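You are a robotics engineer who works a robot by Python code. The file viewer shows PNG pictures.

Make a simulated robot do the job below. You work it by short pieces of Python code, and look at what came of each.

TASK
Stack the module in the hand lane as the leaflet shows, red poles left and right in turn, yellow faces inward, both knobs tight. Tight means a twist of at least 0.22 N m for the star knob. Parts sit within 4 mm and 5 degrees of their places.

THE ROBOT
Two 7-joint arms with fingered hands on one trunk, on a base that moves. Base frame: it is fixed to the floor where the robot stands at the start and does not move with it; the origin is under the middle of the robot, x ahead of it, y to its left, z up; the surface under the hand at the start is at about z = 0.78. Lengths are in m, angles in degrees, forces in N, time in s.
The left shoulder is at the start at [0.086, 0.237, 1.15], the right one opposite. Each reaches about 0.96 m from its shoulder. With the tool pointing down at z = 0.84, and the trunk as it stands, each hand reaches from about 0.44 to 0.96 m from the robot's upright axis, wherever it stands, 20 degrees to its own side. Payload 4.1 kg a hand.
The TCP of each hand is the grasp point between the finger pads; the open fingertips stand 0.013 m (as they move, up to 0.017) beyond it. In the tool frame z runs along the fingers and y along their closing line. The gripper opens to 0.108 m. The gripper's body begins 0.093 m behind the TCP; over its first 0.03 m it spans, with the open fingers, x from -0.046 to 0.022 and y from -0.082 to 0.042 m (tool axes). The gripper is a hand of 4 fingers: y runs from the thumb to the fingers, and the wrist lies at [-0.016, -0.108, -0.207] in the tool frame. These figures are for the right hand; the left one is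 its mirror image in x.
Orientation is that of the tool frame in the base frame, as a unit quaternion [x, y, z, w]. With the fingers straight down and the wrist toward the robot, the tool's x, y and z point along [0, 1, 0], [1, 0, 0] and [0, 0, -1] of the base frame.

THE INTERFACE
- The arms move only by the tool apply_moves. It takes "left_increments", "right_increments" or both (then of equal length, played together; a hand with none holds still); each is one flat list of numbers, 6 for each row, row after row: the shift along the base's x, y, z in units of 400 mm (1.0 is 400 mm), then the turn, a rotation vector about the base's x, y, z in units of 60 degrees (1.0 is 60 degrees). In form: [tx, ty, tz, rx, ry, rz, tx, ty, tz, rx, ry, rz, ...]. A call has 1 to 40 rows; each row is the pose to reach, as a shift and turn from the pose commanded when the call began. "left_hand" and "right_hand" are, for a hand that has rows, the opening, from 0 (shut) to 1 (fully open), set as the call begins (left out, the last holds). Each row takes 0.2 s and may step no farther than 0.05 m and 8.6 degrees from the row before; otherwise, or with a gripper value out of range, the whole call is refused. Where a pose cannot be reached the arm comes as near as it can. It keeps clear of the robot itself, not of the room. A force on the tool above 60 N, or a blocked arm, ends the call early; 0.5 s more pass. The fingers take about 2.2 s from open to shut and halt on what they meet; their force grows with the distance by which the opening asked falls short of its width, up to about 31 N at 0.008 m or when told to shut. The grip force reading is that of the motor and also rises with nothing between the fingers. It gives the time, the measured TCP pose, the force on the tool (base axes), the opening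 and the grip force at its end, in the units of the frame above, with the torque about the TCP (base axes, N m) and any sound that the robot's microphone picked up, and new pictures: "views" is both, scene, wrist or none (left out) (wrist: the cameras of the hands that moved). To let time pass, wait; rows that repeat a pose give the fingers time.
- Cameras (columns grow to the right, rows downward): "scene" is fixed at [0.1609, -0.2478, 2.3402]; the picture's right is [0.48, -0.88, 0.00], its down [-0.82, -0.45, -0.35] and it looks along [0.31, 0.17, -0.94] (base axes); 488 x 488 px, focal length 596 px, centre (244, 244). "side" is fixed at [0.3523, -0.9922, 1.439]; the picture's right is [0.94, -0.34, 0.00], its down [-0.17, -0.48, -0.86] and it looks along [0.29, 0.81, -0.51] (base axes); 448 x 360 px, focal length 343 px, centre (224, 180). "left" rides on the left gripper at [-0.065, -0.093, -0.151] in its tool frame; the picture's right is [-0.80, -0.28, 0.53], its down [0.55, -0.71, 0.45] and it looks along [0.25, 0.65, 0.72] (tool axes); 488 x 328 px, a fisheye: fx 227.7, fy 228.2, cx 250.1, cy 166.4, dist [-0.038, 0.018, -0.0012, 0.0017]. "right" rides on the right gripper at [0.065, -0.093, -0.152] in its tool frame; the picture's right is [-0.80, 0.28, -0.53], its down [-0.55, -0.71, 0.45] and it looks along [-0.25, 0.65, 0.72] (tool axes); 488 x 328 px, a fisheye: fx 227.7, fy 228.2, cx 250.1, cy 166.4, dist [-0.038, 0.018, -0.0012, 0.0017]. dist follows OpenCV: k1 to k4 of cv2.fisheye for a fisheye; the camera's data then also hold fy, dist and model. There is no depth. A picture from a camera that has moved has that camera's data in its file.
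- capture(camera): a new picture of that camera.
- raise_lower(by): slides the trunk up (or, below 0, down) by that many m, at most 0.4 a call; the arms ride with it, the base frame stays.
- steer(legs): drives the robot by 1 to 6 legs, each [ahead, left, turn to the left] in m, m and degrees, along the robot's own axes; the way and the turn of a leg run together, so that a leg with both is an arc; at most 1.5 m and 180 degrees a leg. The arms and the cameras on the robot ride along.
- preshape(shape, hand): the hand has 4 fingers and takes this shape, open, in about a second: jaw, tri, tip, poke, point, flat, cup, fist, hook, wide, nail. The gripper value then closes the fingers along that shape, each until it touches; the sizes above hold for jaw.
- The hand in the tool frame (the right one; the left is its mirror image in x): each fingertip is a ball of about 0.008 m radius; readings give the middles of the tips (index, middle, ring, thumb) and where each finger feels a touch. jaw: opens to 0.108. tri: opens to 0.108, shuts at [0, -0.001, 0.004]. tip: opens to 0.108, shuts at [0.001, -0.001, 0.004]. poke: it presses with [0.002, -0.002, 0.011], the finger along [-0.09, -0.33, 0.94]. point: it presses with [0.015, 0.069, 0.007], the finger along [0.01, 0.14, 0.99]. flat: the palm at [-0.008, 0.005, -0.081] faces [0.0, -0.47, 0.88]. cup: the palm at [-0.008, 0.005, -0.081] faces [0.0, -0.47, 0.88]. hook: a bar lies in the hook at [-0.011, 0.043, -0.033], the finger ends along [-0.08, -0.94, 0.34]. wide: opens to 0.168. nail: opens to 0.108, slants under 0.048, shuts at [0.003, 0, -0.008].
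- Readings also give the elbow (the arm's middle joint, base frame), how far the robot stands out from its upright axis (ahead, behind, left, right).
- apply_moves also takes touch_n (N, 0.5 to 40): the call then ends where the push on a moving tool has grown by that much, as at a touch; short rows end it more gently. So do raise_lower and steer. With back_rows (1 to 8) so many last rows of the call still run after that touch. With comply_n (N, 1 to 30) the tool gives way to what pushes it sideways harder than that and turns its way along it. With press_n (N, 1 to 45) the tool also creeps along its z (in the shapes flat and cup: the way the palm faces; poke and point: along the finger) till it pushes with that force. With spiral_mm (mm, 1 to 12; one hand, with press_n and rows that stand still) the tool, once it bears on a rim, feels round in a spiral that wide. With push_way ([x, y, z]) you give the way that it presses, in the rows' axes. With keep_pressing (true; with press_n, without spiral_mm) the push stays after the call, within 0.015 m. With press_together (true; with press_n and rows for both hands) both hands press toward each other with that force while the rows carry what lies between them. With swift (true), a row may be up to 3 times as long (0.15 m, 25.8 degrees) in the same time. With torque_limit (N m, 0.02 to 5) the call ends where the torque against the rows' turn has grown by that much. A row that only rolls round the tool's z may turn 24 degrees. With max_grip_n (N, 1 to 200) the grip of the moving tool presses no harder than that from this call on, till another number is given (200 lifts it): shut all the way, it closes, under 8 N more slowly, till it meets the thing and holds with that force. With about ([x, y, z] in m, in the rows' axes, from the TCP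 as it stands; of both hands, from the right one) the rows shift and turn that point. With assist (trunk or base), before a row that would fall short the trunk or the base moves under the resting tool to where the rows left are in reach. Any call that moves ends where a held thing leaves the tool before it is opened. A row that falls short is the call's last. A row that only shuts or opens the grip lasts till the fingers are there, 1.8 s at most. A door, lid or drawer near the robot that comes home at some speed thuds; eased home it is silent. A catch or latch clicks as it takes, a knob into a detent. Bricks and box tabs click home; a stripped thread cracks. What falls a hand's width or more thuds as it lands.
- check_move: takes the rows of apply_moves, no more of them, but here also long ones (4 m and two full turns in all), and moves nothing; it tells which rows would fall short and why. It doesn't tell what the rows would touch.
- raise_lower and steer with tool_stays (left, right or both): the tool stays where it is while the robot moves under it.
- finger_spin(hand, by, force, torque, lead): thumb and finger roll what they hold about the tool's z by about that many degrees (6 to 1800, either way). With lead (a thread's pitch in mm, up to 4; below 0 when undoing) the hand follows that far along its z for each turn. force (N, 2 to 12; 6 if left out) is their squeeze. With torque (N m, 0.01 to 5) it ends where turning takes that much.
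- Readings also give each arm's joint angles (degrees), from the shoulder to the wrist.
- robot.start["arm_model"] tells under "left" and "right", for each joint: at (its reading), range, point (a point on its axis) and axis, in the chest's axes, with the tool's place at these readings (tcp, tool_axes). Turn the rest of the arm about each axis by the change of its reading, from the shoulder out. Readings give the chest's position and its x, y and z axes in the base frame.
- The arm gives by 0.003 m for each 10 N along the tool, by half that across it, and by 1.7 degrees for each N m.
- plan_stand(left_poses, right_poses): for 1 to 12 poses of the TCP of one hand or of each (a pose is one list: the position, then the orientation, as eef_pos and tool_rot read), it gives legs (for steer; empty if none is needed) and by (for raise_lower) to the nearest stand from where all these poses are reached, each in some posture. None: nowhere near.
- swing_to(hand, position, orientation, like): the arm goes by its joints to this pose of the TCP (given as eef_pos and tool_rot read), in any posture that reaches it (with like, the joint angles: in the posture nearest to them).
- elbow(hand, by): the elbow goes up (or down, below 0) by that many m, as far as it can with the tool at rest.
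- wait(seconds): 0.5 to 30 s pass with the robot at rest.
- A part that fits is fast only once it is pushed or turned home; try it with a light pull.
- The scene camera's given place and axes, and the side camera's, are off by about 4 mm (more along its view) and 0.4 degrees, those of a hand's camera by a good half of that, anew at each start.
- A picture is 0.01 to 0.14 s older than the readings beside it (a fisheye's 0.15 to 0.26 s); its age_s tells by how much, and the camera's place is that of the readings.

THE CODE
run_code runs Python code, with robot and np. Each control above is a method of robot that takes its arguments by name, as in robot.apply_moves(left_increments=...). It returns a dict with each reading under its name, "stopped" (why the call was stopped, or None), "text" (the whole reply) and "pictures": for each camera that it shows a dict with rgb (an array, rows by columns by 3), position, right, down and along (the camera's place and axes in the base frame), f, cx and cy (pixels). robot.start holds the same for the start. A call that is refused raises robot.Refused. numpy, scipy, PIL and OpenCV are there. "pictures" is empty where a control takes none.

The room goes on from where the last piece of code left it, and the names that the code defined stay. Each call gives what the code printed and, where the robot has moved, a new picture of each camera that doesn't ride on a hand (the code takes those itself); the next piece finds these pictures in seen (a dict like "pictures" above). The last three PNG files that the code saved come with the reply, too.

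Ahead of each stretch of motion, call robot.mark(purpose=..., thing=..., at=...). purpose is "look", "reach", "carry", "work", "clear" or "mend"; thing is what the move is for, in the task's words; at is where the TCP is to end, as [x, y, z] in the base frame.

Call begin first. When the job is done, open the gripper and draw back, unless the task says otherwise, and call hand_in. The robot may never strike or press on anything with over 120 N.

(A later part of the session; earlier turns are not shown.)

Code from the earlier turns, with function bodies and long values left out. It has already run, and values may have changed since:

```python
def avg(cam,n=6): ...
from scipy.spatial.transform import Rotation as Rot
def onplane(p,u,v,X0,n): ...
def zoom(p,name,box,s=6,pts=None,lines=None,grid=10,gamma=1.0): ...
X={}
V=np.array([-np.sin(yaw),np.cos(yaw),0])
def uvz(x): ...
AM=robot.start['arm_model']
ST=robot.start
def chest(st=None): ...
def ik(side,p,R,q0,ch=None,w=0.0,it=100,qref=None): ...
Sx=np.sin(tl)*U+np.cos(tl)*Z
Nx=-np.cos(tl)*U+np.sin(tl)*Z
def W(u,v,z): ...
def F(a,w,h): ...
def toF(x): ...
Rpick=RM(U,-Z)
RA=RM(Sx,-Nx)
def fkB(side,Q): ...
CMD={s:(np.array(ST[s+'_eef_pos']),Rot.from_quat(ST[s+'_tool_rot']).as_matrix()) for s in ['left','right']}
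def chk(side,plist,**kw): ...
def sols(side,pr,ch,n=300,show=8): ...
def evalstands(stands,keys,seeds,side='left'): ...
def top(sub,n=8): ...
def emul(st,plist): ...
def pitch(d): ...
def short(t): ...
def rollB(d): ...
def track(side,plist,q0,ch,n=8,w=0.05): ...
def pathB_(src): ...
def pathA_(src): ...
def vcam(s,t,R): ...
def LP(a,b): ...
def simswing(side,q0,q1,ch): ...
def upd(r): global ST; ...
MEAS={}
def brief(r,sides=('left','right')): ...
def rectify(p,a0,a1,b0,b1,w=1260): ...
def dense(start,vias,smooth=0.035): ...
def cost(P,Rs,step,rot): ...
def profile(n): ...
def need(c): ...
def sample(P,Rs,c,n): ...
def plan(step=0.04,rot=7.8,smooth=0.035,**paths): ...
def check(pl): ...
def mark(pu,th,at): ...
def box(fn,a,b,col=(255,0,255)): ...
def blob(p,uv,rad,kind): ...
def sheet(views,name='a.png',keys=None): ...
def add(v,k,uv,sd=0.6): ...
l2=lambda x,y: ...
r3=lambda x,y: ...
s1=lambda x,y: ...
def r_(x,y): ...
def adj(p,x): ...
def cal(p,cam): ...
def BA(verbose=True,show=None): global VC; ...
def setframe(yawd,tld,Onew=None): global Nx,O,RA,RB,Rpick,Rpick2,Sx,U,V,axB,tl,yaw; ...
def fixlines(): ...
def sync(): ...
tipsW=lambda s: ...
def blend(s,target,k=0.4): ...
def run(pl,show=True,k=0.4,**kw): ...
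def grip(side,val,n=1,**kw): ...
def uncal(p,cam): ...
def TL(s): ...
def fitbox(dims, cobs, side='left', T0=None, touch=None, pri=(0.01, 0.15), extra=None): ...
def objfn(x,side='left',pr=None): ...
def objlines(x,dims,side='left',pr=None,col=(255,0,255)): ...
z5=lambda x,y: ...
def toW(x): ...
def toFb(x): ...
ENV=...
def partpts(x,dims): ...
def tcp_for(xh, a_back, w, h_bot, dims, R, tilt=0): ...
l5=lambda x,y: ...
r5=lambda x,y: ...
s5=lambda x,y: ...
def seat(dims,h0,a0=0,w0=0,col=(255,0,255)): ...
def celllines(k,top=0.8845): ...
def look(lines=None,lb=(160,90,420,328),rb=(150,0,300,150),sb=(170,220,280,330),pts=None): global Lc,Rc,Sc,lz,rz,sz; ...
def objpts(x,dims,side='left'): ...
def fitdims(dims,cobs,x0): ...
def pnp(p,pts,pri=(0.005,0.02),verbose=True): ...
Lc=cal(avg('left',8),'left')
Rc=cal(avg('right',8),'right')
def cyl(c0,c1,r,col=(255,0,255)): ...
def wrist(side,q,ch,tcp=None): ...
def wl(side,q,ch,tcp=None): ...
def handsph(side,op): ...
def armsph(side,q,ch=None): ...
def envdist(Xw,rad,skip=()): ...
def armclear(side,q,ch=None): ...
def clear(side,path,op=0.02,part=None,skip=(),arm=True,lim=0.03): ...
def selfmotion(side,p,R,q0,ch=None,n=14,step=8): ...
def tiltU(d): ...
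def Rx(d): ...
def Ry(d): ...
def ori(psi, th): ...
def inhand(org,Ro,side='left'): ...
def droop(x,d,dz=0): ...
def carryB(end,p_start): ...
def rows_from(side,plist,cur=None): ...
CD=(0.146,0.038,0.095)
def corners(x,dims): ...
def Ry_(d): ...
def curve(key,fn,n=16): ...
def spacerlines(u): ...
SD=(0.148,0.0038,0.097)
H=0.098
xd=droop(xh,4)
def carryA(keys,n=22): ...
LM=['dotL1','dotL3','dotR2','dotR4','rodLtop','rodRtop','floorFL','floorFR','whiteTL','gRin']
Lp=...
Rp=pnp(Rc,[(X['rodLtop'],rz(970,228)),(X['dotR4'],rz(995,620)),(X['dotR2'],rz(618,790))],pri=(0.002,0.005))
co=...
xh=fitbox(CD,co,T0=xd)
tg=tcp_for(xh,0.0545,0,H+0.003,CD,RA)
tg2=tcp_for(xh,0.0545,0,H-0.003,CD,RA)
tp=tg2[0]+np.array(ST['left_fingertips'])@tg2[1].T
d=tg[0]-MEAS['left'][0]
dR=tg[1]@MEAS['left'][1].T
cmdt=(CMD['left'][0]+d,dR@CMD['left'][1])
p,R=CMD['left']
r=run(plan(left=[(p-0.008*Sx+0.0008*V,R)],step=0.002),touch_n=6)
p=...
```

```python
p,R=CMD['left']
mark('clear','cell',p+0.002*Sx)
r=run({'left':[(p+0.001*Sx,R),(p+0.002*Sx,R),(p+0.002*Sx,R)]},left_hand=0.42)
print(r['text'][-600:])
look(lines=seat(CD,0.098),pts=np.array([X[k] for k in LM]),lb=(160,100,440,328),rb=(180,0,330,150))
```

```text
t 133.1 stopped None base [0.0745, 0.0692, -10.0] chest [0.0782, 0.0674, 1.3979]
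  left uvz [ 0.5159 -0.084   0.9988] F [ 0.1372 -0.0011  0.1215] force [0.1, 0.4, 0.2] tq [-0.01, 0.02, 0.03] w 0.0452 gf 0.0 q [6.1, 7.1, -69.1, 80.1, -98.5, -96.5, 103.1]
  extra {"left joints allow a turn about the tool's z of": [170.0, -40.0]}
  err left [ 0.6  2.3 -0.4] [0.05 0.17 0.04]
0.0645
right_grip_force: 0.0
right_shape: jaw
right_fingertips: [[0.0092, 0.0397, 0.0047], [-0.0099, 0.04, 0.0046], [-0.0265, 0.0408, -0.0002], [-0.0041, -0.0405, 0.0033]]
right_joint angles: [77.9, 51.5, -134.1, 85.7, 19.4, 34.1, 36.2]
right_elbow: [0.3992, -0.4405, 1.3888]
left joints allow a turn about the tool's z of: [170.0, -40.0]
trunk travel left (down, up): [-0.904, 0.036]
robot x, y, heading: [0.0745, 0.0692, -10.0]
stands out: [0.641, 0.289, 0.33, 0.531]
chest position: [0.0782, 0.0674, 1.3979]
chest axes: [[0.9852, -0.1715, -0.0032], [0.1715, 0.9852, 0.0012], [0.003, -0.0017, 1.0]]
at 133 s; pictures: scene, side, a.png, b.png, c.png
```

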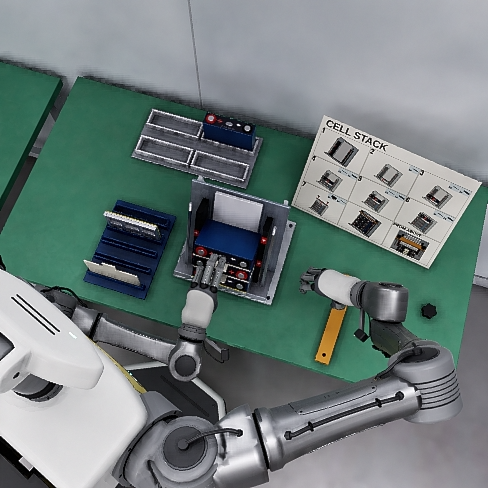

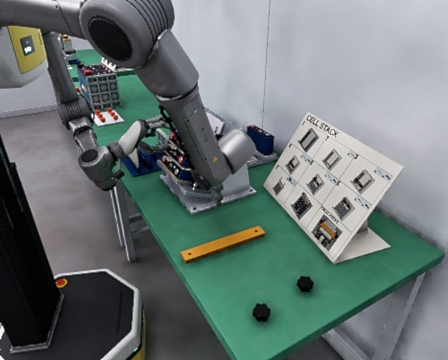

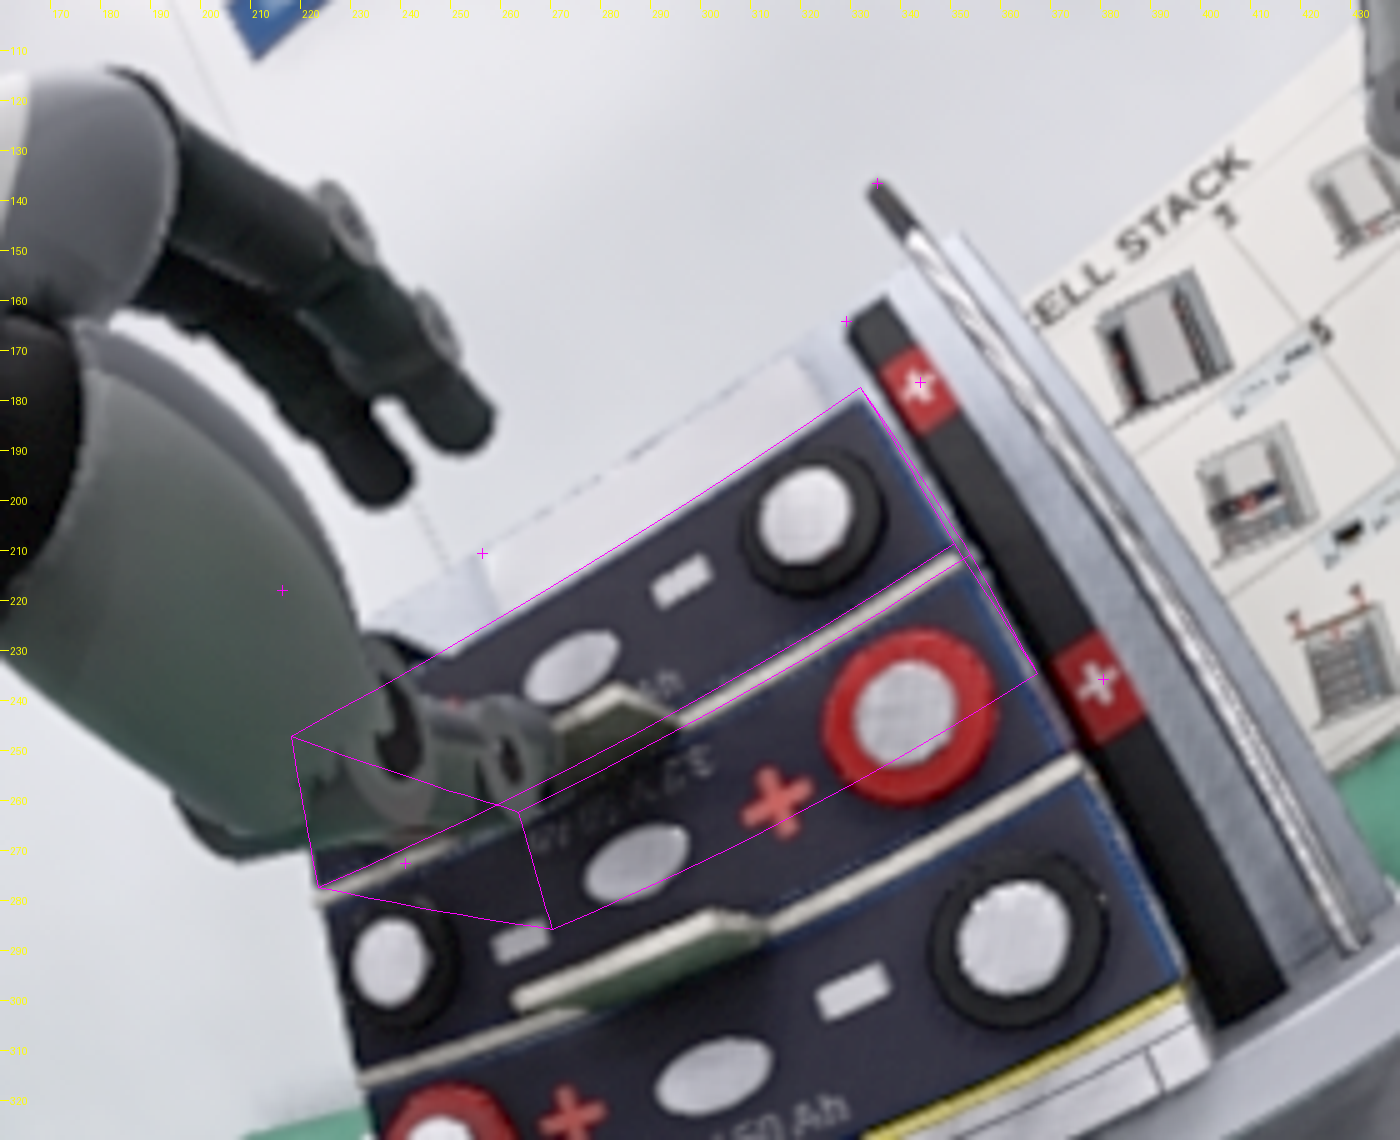

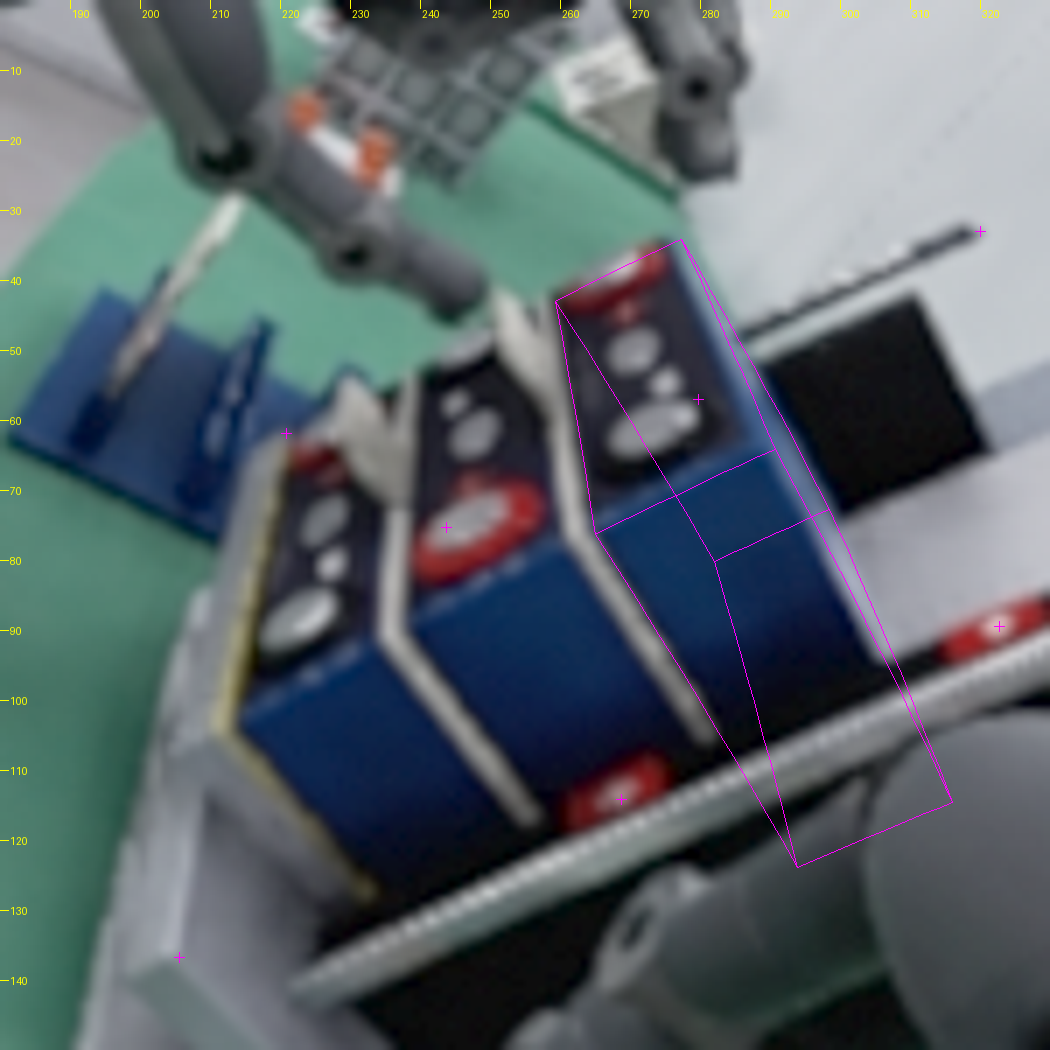

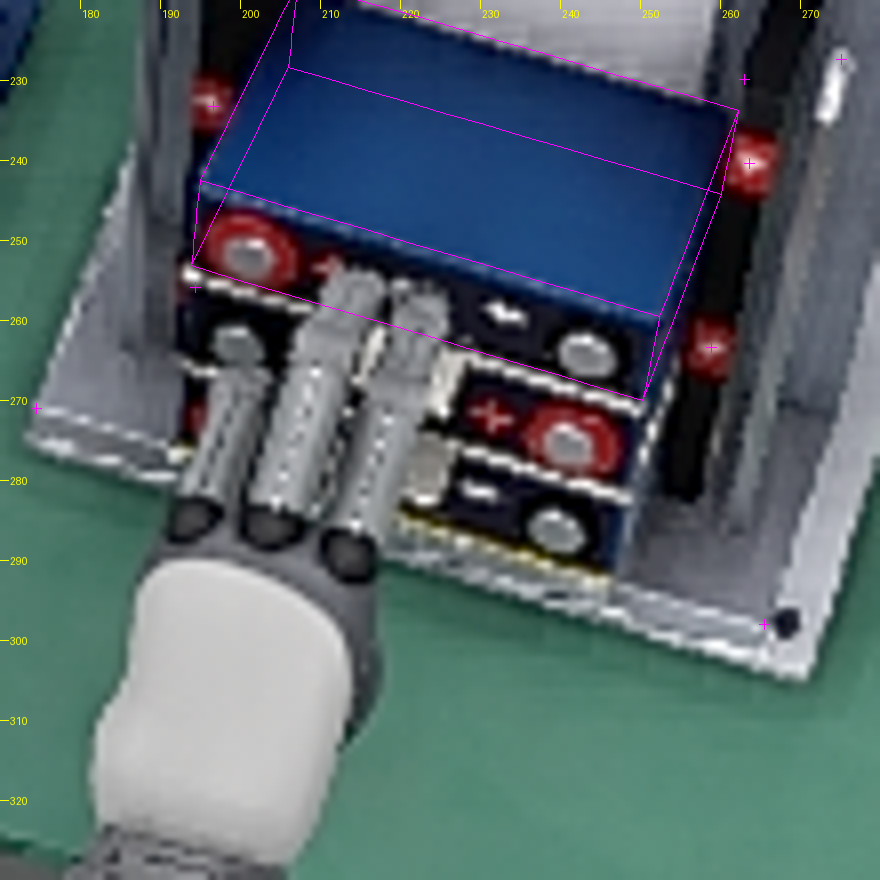

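```python
H=0.136
ENV['stack']=('F',(0,-0.074,0),(0.101,0.074,0.136))
Lp=pnp(Lc,[(X['rodRtop'],lz(875,184)),(X['dotR4'],lz(917,385)),(X['dotR2'],lz(1099,684)),(X['rodRbot'],lz(1355,945))])
print('cell3 front right top',toF(onplane(Lp,*lz(862,395),F(0.095,0,0),Nx)) if True else '')
ch=chest()
for z in (0.9005,0.92,0.935,0.95,0.97):
  for th in (0,10,20,35):
    q,e_,er=ik('left',W(0.4613,0.1967,z),pitch(th)@Rpick,np.array([25,50,-100,125,-20,-95,90.]),ch)
    sm=selfmotion('left',W(0.4613,0.1967,z),pitch(th)@Rpick,q,ch)
    rg=np.array(AM['left']['range'])
    mg=[np.minimum(qq-rg[:,0],rg[:,1]-qq).min() for qq in sm];i=int(np.argmax(mg))
    print(z,th,round(e_,4),sm[i].round(0),round(mg[i]))
```

```text
cam shift (a,w,h) mm [ 0.2 -1.3  1.3] rot deg [ 0.37  0.25 -0.15] res [ 0.1  0.   0.  -0.1 -0.2  0.1  0.2 -0.1]
cell3 front right top [ 0.095  -0.0735  0.1346]
0.9005 0 0.0 [-33.  21. -31. 133. -27. -70.  52.] 11
0.9005 10 0.0 [-35.  26. -36. 128. -42. -61.  68.] 16
0.9005 20 0.0001 [-40.  23. -33. 122. -60. -49.  79.] 22
0.9005 35 0.0001 [-33.  35. -45. 112. -83. -61. 110.] 32
0.92 0 0.0 [-32.  21. -31. 136. -26. -74.  51.] 8
0.92 10 0.0 [-35.  27. -36. 132. -41. -64.  66.] 12
0.92 20 0.0 [-40.  24. -34. 126. -58. -51.  76.] 18
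0.92 35 0.0001 [-36.  33. -41. 116. -83. -57. 106.] 28
0.935 0 0.0 [-32.  21. -31. 139. -26. -76.  50.] 5
0.935 10 0.0 [-35.  27. -37. 135. -40. -66.  64.] 9
0.935 20 0.0 [-40.  24. -35. 128. -56. -53.  74.] 16
0.935 35 0.0001 [-39.  30. -38. 118. -83. -53. 103.] 26
0.95 0 0.0 [-34.   7. -24. 141. -25. -76.  33.] 3
0.95 10 0.0 [-35.  27. -37. 137. -39. -68.  63.] 7
0.95 20 0.0 [-40.  25. -35. 131. -55. -55.  72.] 13
0.95 35 0.0001 [-42.  27. -34. 121. -83. -49.  99.] 23
0.97 0 0.0199 [-33.   9. -26. 140. -29. -78.  36.] 4
0.97 10 0.0 [-35.  24. -35. 141. -38. -70.  57.] 3
0.97 20 0.0 [-40.  25. -36. 135. -54. -58.  69.] 9
0.97 35 0.0 [-42.  28. -35. 125. -81. -51.  96.] 19
at 133 s; pictures: none, as the robot has not moved
```

```python
p0,Rr=MEAS['left'];s=uvz(p0);th0=np.degrees(Rot.from_matrix(Rr@Rpick.T).as_rotvec())@(-V)
c=[[*s,th0],[*uvz(p0+0.022*Nx+0.003*V),th0],[0.478,0.02,1.0,55],[0.464,0.14,0.965,27],[0.4613,0.19,0.94,9],[0.4613,0.1967,0.928,4]]
pth=carryA(c,20)
print(clear('left',pth,op=0.045,lim=0.04))
dn=[(W(0.4613,0.1967,0.9005),Rpick)]
xs=np.array([0,0,0.0155,0,0,0.]);xsd=droop(xs,6)
end=tcp_for(xsd,0.06,0,H+0.02,SD,RA);e=uvz(end[0]);the=np.degrees(Rot.from_matrix(end[1]@Rpick.T).as_rotvec())@(-V);print(e,the,toF(end[0]))
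c2=[[0.4613,0.1967,0.9005,0],[0.4613,0.1967,0.932,1],[0.455,0.19,0.955,15],[0.455,0.14,0.99,42],[0.46,0.04,1.03,66],[0.472,-0.06,1.05,the],[*e,the]]
pth2=carryA(c2,18)
for t in track('left',(pth+dn+pth2)[::2],ST['left_joint angles'],chest(),n=3): print('  ',t)
print(chk('left',pth+dn+pth2))
```

```text
{'hand-S1': (39.7, 1.0), 'hand-stack': (23.0, 0.0), 'hand-S1t': (22.8, 1.0), 'hand-tab': (28.8, 0.0), 'hand-tab2': (0.4, 0.0), 'q_end': [-25.0, 41.0, -46.0, 136.0, -32.0, -78.0, 76.0], 'minmargin': 7}
[ 0.4984 -0.0829  1.0451] 71.3 [0.1724 0.     0.1563]
   (array([   5.,    8.,  -68.,   82., -100.,  -93.,  104.]), 20, np.float64(0.0), array([0.29, 0.26, 1.02]))
   (array([   2.,    8.,  -67.,   84., -102.,  -91.,  103.]), 23, np.float64(0.0), array([0.27, 0.26, 1.02]))
   (array([  -1.,    9.,  -66.,   87., -103.,  -90.,  102.]), 24, np.float64(0.0), array([0.26, 0.28, 1.02]))
   (array([ -8.,  16., -65., 100., -98., -85.,  99.]), 27, np.float64(0.0), array([0.23, 0.34, 1.02]))
   (array([-15.,  23., -63., 112., -89., -81.,  94.]), 31, np.float64(0.0), array([0.2 , 0.39, 1.04]))
   (array([-21.,  31., -59., 124., -73., -78.,  89.]), 20, np.float64(0.0), array([0.17, 0.45, 1.08]))
   (array([-24.,  36., -54., 131., -58., -77.,  84.]), 13, np.float64(0.0), array([0.17, 0.49, 1.1 ]))
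   (array([-25.,  40., -51., 135., -44., -78.,  81.]), 9, np.float64(0.0), array([0.18, 0.51, 1.12]))
   (array([-24.,  41., -49., 136., -36., -78.,  79.]), 8, np.float64(0.0), array([0.19, 0.51, 1.12]))
   (array([-24.,  42., -48., 137., -32., -79.,  78.]), 7, np.float64(0.0), array([0.19, 0.51, 1.12]))
   (array([-23.,  41., -47., 133., -27., -77.,  78.]), 8, np.float64(0.0), array([0.2 , 0.51, 1.12]))
   (array([-23.,  42., -46., 137., -26., -80.,  76.]), 7, np.float64(0.0), array([0.2 , 0.51, 1.12]))
   (array([-24.,  41., -47., 139., -31., -81.,  76.]), 5, np.float64(0.0), array([0.19, 0.51, 1.12]))
   (array([-28.,  39., -49., 136., -49., -75.,  81.]), 6, np.float64(0.0), array([0.16, 0.51, 1.12]))
   (array([-30.,  35., -52., 127., -74., -71.,  92.]), 11, np.float64(0.0), array([0.13, 0.49, 1.11]))
   (array([-26.,  28., -56., 116., -96., -74., 101.]), 20, np.float64(0.0), array([0.14, 0.45, 1.08]))
   (array([ -18.,   19.,  -58.,  106., -110.,  -79.,  103.]), 31, np.float64(0.0), array([0.17, 0.38, 1.04]))
   (array([ -12.,    9.,  -59.,   98., -114.,  -79.,  101.]), 32, np.float64(0.0), array([0.18, 0.31, 1.02]))
   (array([  -9.,    5.,  -58.,   93., -115.,  -79.,  100.]), 28, np.float64(0.0), array([0.2 , 0.27, 1.02]))
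   (array([  -7.,    4.,  -57.,   91., -113.,  -79.,  101.]), 27, np.float64(0.0), array([0.21, 0.26, 1.02]))
every row is in reach
left fingertips at the last pose, as now bent (base frame): [[0.52, 0.007, 1.071], [0.516, 0.026, 1.071], [0.441, 0.029, 1.056], [0.497, 0.015, 1.014]]
at 133 s; pictures: scene, side
```

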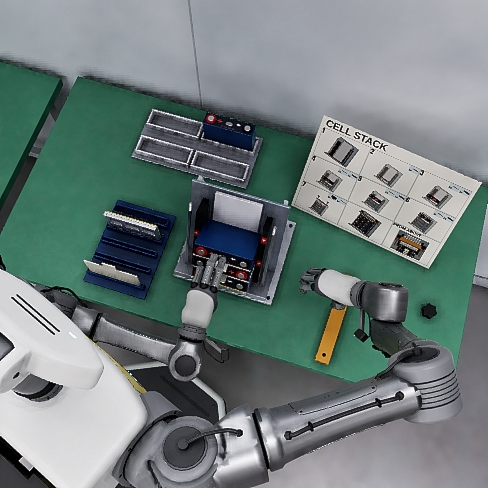

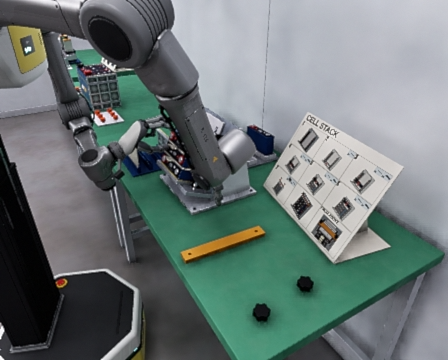

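```python
mark('reach','spacer',pth[-1][0])
pl=plan(left=pth,smooth=0.008);print(len(pl['left']),check(pl))
r=run(pl,left_hand=0.28)
look(lines=spacerlines(0.4613),lb=(160,100,440,328),rb=(150,0,300,150),sb=(70,190,180,310))
print([uvz(t).round(4) for t in tipsW('left')])
```

```text
12 every row is in reach
t 136.5 stopped None base [0.0745, 0.0692, -10.0] chest [0.0792, 0.0696, 1.3983]
  left uvz [0.461  0.196  0.9259] F [0.1566 0.2789 0.0323] force [-0.8, -0.3, -0.6] tq [0.0, 0.0, 0.0] w 0.0325 gf 0.0 q [-16.3, 49.9, -58.0, 137.2, -31.5, -83.2, 89.0]
  extra {"left joints allow a turn about the tool's z of": [130.0, -80.0]}
  err left [-0.2 -0.8 -2.1] [-0.05  0.09 -0.35]
[array([0.485 , 0.1865, 0.9236]), array([0.4844, 0.2062, 0.9231]), array([0.4493, 0.223 , 0.984 ]), array([0.4375, 0.1976, 0.9212])]
at 137 s; pictures: scene, side, a.png, b.png, c.png
```

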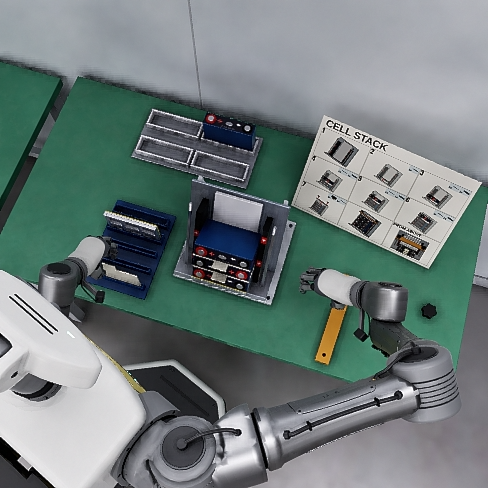

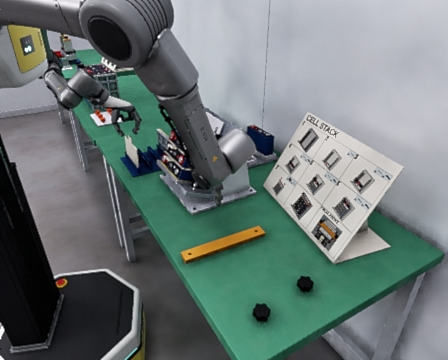

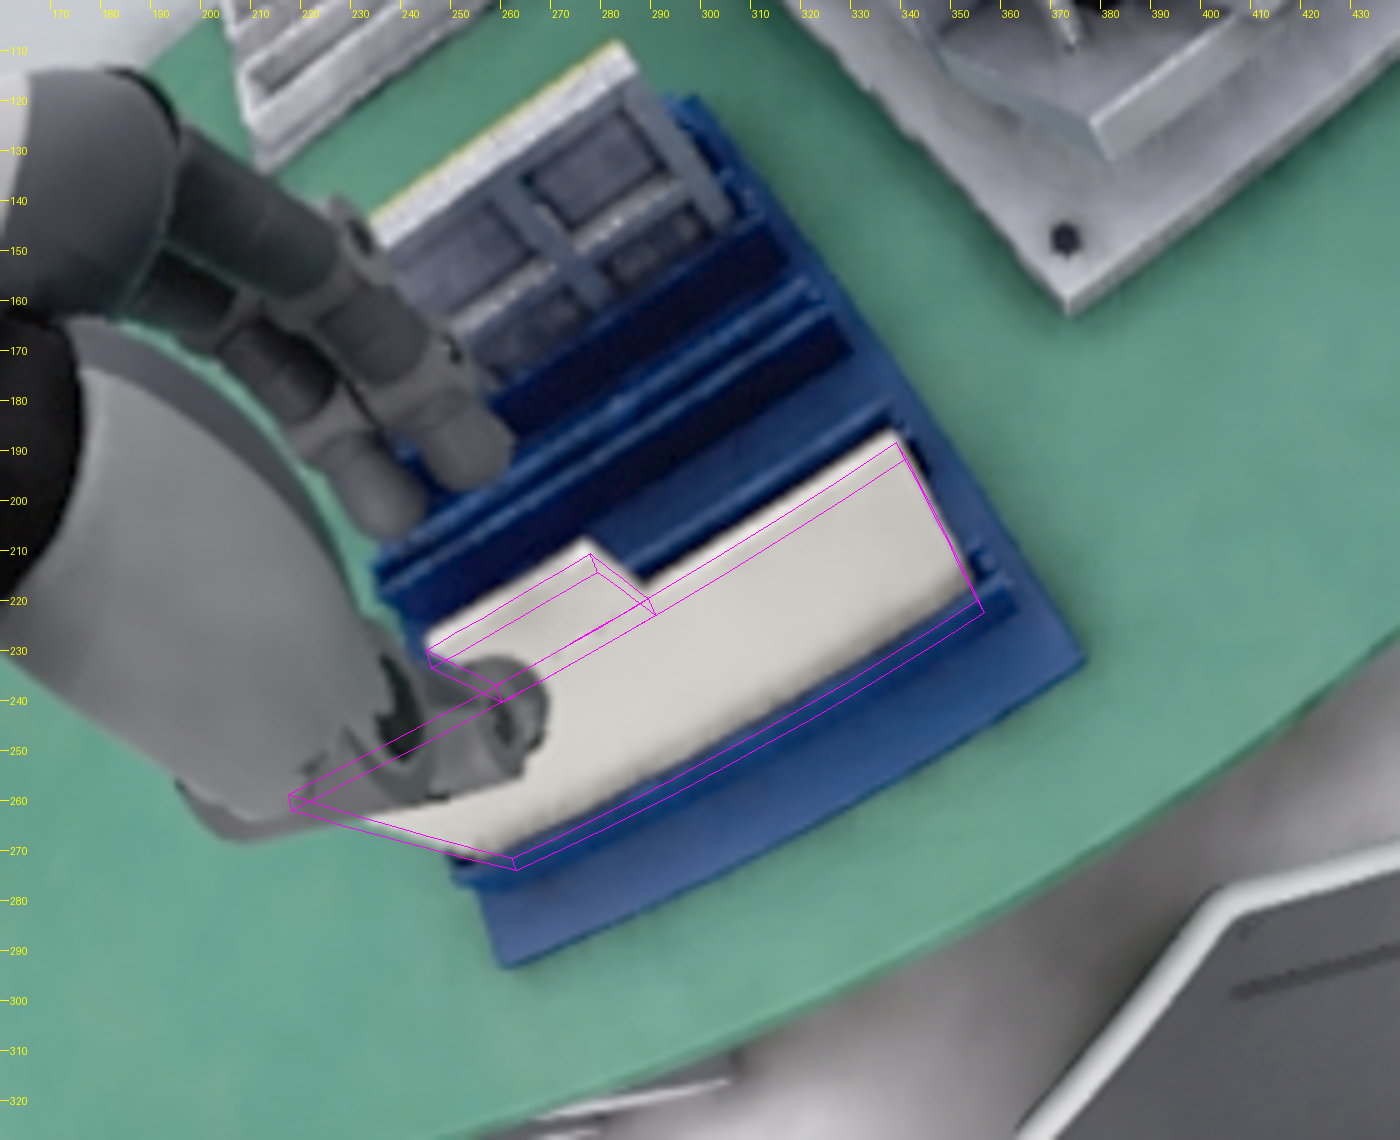

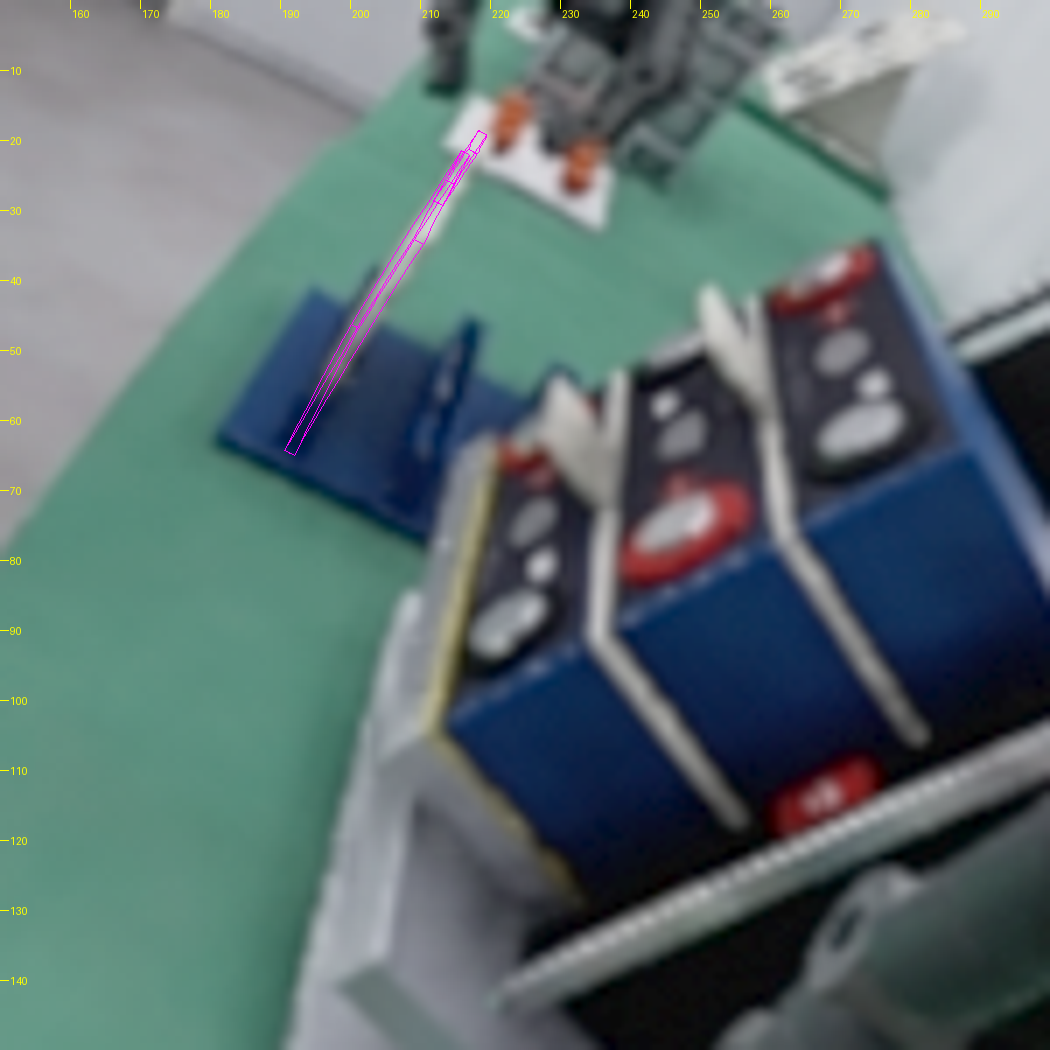

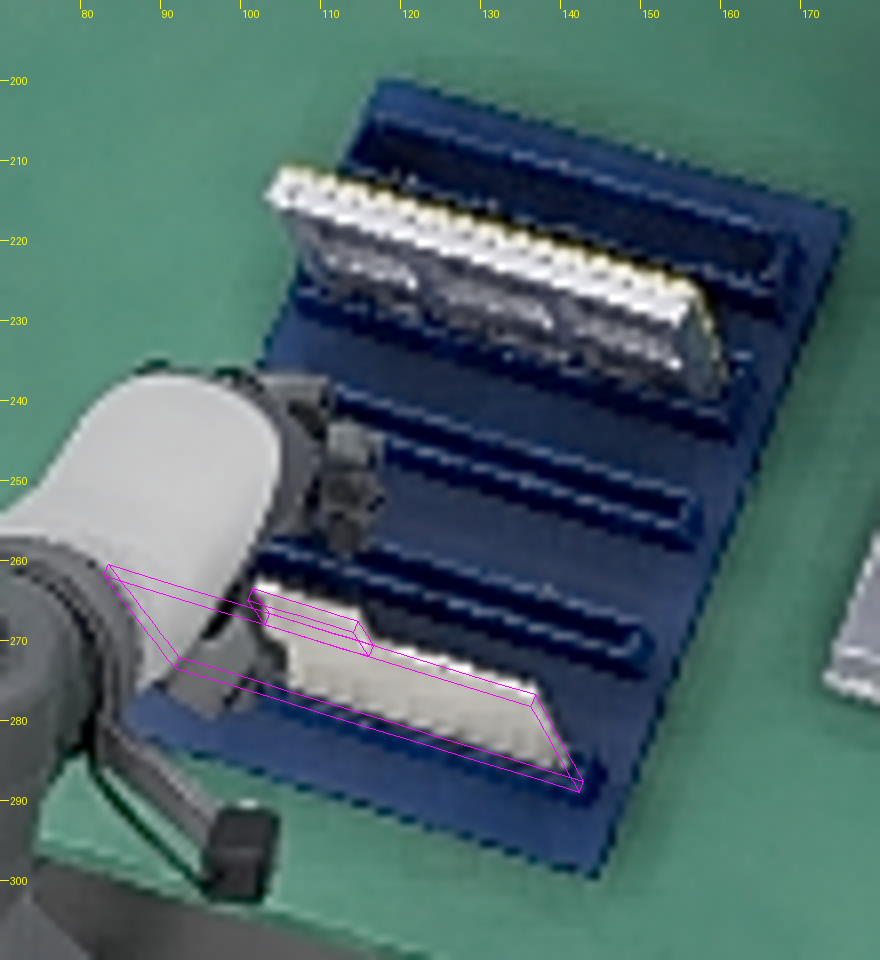

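```python
tg=W(0.4642,0.1967,0.9005)
mark('reach','spacer',tg)
r=run(plan(left=[(tg,Rpick)],step=0.02,rot=4))
print([uvz(t).round(4) for t in tipsW('left')])
Lc=cal(avg('left',4),'left');zoom(Lc,'a.png',(160,100,440,328),5,gamma=0.6,lines=spacerlines(0.4635))
```

```text
t 137.4 stopped None base [0.0745, 0.0692, -10.0] chest [0.0794, 0.0696, 1.3979]
  left uvz [0.4639 0.1969 0.9008] F [0.1435 0.2798 0.0108] force [0.3, -1.0, 0.6] tq [0.0, -0.04, -0.01] w 0.0325 gf 0.0 q [-14.9, 49.8, -57.3, 134.3, -25.7, -81.3, 89.4]
  extra {"left joints allow a turn about the tool's z of": [360.0, -80.0]}
  err left [-0.3  0.2  0.3] [-0.03  0.32 -0.03]
[array([0.4878, 0.1876, 0.8968]), array([0.487 , 0.2073, 0.8963]), array([0.4564, 0.2238, 0.9597]), array([0.4402, 0.1984, 0.8978])]
at 137 s; pictures: scene, side, a.png
```

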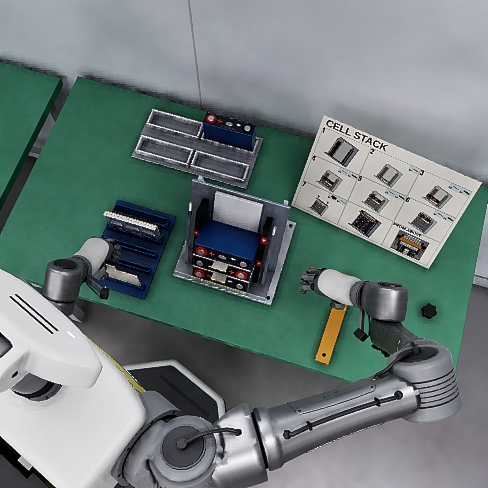

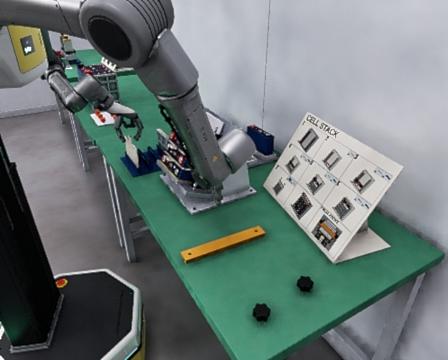

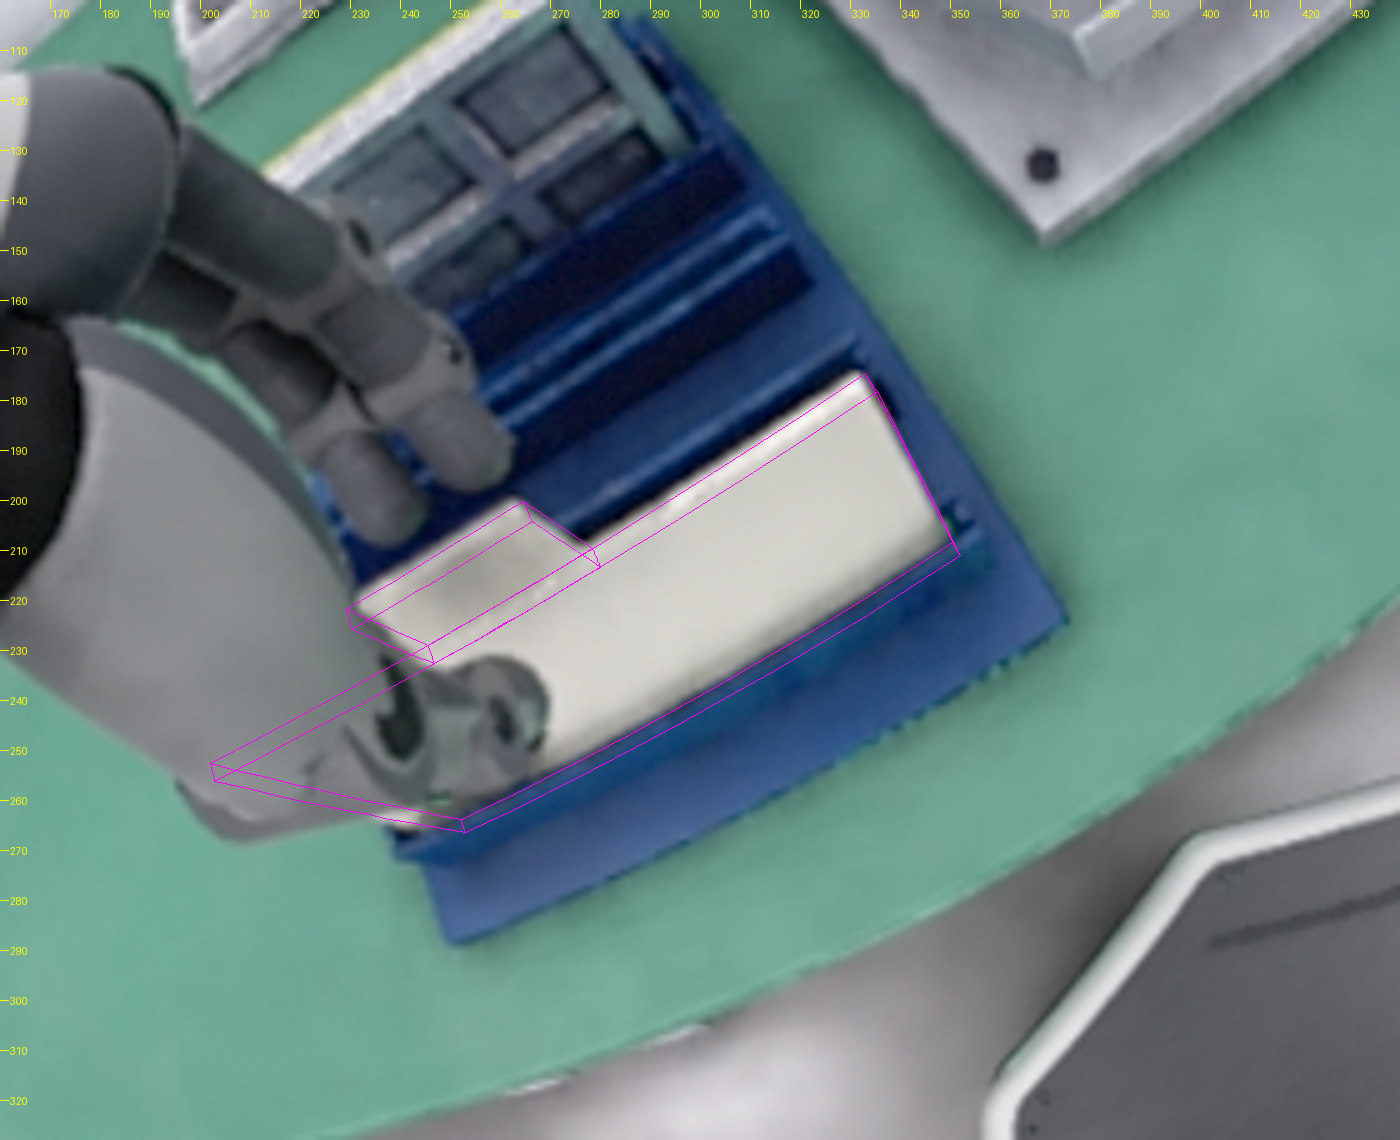

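```python
mark('carry','spacer',end[0])
r=grip('left',0.0)
xs=inhand(W(0.4638,0.1967,0.885),Rpick);print(xs)
ENV.pop('S1',None);ENV.pop('S1t',None)
xsd=droop(xs,6)
end=tcp_for(xsd,0.06,0,H+0.02,SD,RA);e=uvz(end[0]);the=np.degrees(Rot.from_matrix(end[1]@Rpick.T).as_rotvec())@(-V);print(e,the,toF(end[0]))
s=uvz(MEAS['left'][0])
c2=[[*s,0],[s[0],s[1],0.933,0.5],[0.457,0.19,0.957,15],[0.455,0.14,0.995,42],[0.457,0.04,1.04,66],[0.47,-0.06,1.058,the],[*e,the]]
pth2=carryA(c2,24);pth2[-1]=end
for x_ in (xs,xsd): print(clear('left',pth2,op=0.004,part=(x_,SD),lim=0.035,skip=('table',)))
pl=plan(left=pth2,step=0.032,rot=6,smooth=0.006);print(len(pl['left']),check(pl));print([uvz(p).round(3).tolist() for p,R in pl['left'][:5]])
Lc=cal(avg('left',4),'left');zoom(Lc,'a.png',(160,100,440,328),5,gamma=0.6,lines=objlines(xs,SD))
```

```text
t 139.7 stopped None base [0.0745, 0.0692, -10.0] chest [0.0793, 0.0697, 1.3978]
  left uvz [0.465  0.1983 0.9007] F [0.1425 0.2811 0.0111] force [0.4, 0.5, -0.1] tq [0.02, -0.01, 0.02] w 0.0 gf 31.1 q [-14.9, 49.9, -57.2, 134.2, -25.7, -81.1, 89.4]
  extra {'left_mean force': [0.13, -0.03, 0.13], 'left_touch': [[-0.0098, -0.0002, 0.0033], [0.0096, -0.0013, 0.0034], None, [-0.0009, -0.0046, 0.0026]], 'right_mean force': [0.05, 0.26, 0.1], "left joints allow a turn about the tool's z of": [360.0, -80.0]}
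  tips [[-0.0096, 0.0039, 0.0038], [0.0112, 0.0039, 0.0038], [0.0269, -0.0066, -0.0644], [-0.0004, -0.0094, 0.0038]]
[-0.0016 -0.0011  0.0157 -0.0056 -0.0005 -0.0005]
[ 0.4986 -0.0813  1.0463] 70.97738282625033 [0.1727 0.0016 0.1574]
{'part-gL': (17.5, 1.0), 'part-gR': (17.6, 1.0), 'part-rodL': (28.3, 1.0), 'part-rodR': (28.6, 1.0), 'part-rack': (-14.3, 0.01), 'part-stack': (-7.8, 0.72), 'q_end': [-5.0, 5.0, -59.0, 91.0, -111.0, -81.0, 99.0], 'minmargin': 4}
{'part-gL': (17.2, 1.0), 'part-gR': (17.3, 1.0), 'part-rodL': (28.2, 1.0), 'part-rodR': (28.4, 1.0), 'part-rack': (-14.5, 0.01), 'part-stack': (-7.1, 0.72), 'part-tab2': (33.7, 0.79), 'q_end': [-5.0, 5.0, -59.0, 91.0, -111.0, -81.0, 99.0], 'minmargin': 4}
19 every row is in reach
[[0.465, 0.198, 0.911], [0.465, 0.198, 0.934], [0.461, 0.195, 0.946], [0.458, 0.192, 0.954], [0.457, 0.186, 0.962]]
at 140 s; pictures: scene, side, a.png
```

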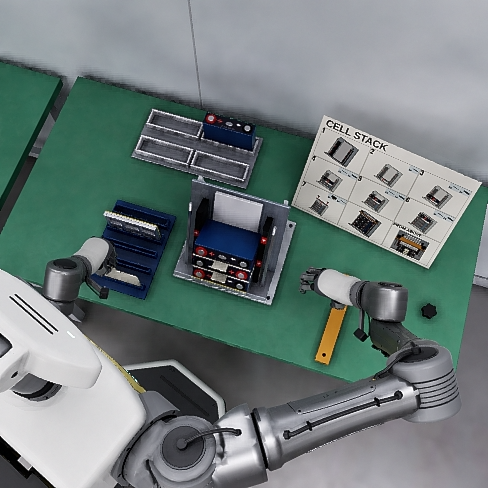

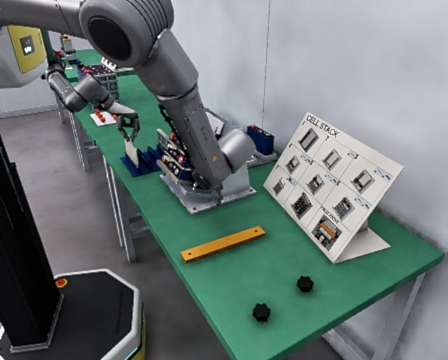

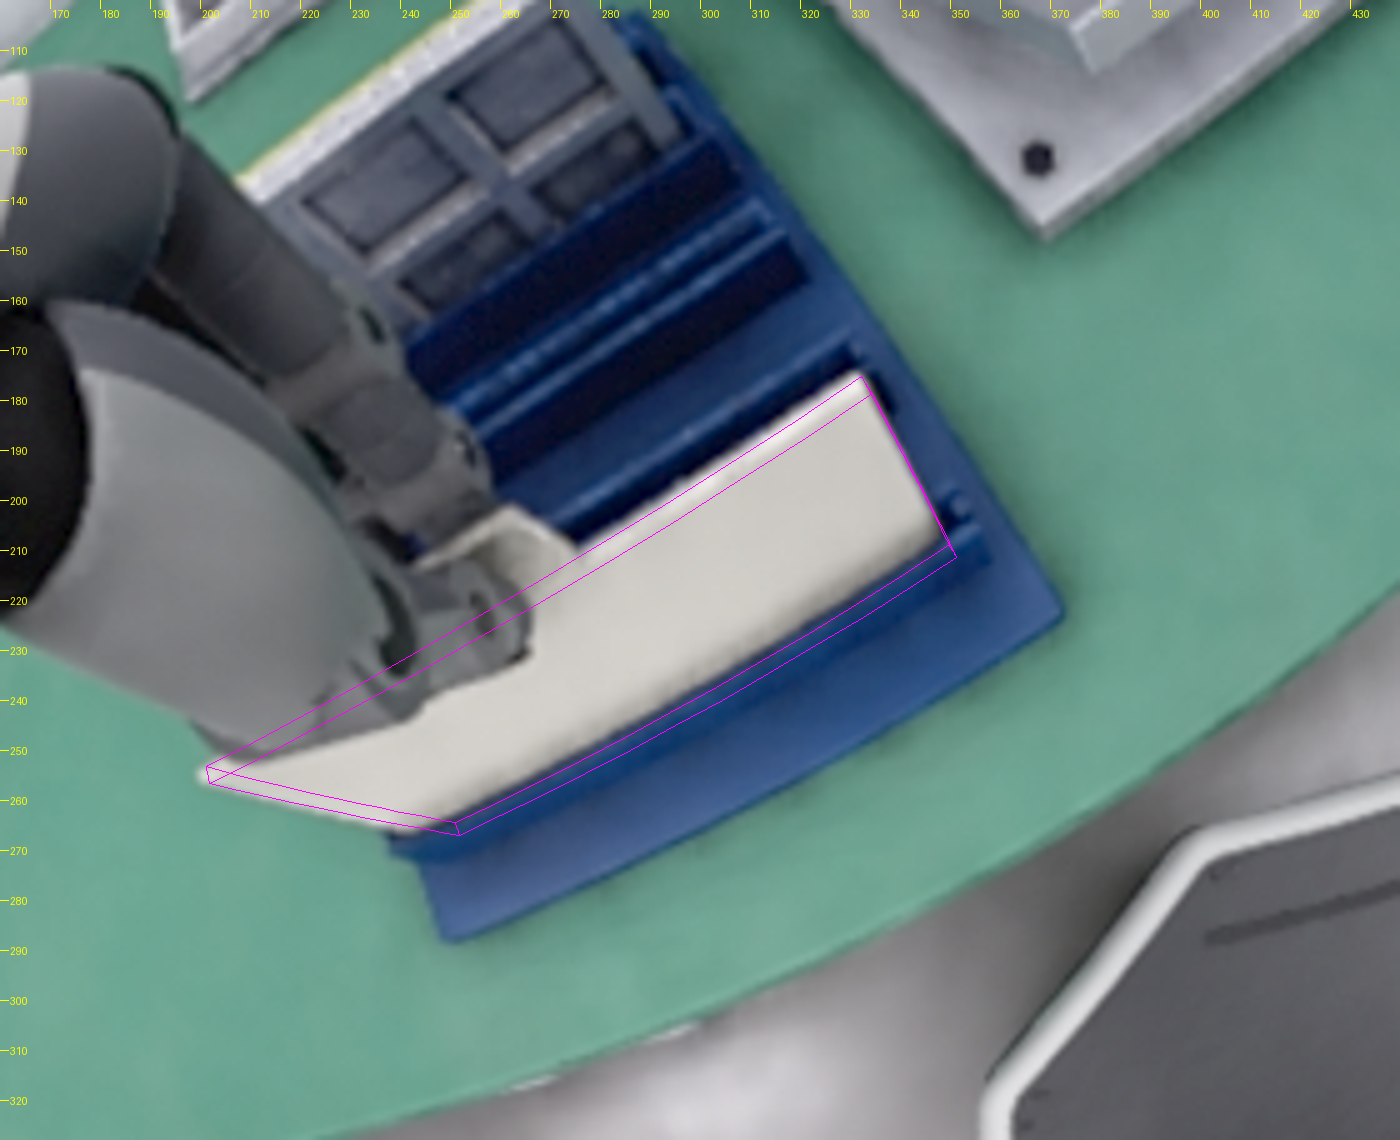

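```python
c2=[[*s,0],[s[0],s[1],0.933,0.5],[0.459,0.195,0.957,16],[0.458,0.175,1.0,46],[0.462,0.10,1.055,68],[0.47,0.0,1.068,the],[0.48,-0.072,1.06,the],[*e,the]]
pth2=carryA(c2,28);pth2[-1]=end
for x_ in (xs,xsd,droop(xs,12)): print(clear('left',pth2,op=0.004,part=(x_,SD),lim=0.035,skip=('table','rack')))
for t in track('left',pth2[1::3],ST['left_joint angles'],chest(),n=3): print('  ',t)
pl=plan(left=pth2,step=0.032,rot=6,smooth=0.006);print(len(pl['left']),check(pl))
for p,R in pl['left'][:7]:
    f=objfn(xs,'left',(p,R));print(uvz(p).round(3),'bottom',uvz(f(0,0,0.097)).round(3))
```

```text
{'part-gL': (17.5, 1.0), 'part-gR': (17.6, 1.0), 'part-rodL': (28.3, 1.0), 'part-rodR': (28.5, 1.0), 'part-stack': (26.1, 0.74), 'q_end': [-6.0, 4.0, -58.0, 91.0, -112.0, -80.0, 99.0], 'minmargin': 4}
{'part-gL': (17.2, 1.0), 'part-gR': (17.3, 1.0), 'part-rodL': (28.2, 1.0), 'part-rodR': (28.4, 1.0), 'part-stack': (16.2, 0.74), 'q_end': [-6.0, 4.0, -58.0, 91.0, -112.0, -80.0, 99.0], 'minmargin': 4}
{'part-gL': (17.5, 1.0), 'part-gR': (17.6, 1.0), 'part-rodL': (28.3, 1.0), 'part-rodR': (28.5, 1.0), 'part-stack': (6.4, 0.75), 'q_end': [-6.0, 4.0, -58.0, 91.0, -112.0, -80.0, 99.0], 'minmargin': 4}
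   (array([-15.,  50., -56., 137., -25., -83.,  88.]), 7, np.float64(0.0), array([0.26, 0.54, 1.14]))
   (array([-16.,  50., -56., 140., -27., -85.,  86.]), 4, np.float64(0.0), array([0.26, 0.54, 1.14]))
   (array([-21.,  47., -59., 136., -49., -82.,  91.]), 5, np.float64(0.0), array([0.22, 0.54, 1.14]))
   (array([-24.,  44., -61., 126., -78., -80., 102.]), 11, np.float64(0.0), array([0.19, 0.52, 1.13]))
   (array([-21.,  37., -61., 117., -99., -84., 106.]), 21, np.float64(0.0), array([0.19, 0.49, 1.1 ]))
   (array([ -16.,   27.,  -62.,  112., -108.,  -84.,  101.]), 28, np.float64(0.0), array([0.2 , 0.42, 1.05]))
   (array([ -11.,   16.,  -62.,  105., -110.,  -82.,   97.]), 31, np.float64(0.0), array([0.21, 0.35, 1.03]))
   (array([  -7.,    7.,  -61.,   97., -111.,  -82.,   96.]), 30, np.float64(0.0), array([0.21, 0.28, 1.02]))
   (array([  -5.,    5.,  -60.,   93., -111.,  -82.,   98.]), 28, np.float64(0.0), array([0.22, 0.27, 1.01]))
21 every row is in reach
[0.465 0.198 0.911] bottom [0.464 0.196 0.799]
[0.465 0.198 0.935] bottom [0.466 0.197 0.822]
[0.462 0.197 0.946] bottom [0.475 0.195 0.834]
[0.46  0.196 0.953] bottom [0.484 0.194 0.843]
[0.459 0.194 0.961] bottom [0.494 0.192 0.854]
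[0.459 0.191 0.969] bottom [0.505 0.19  0.866]
[0.458 0.188 0.976] bottom [0.515 0.187 0.879]
at 140 s; pictures: scene, side
```

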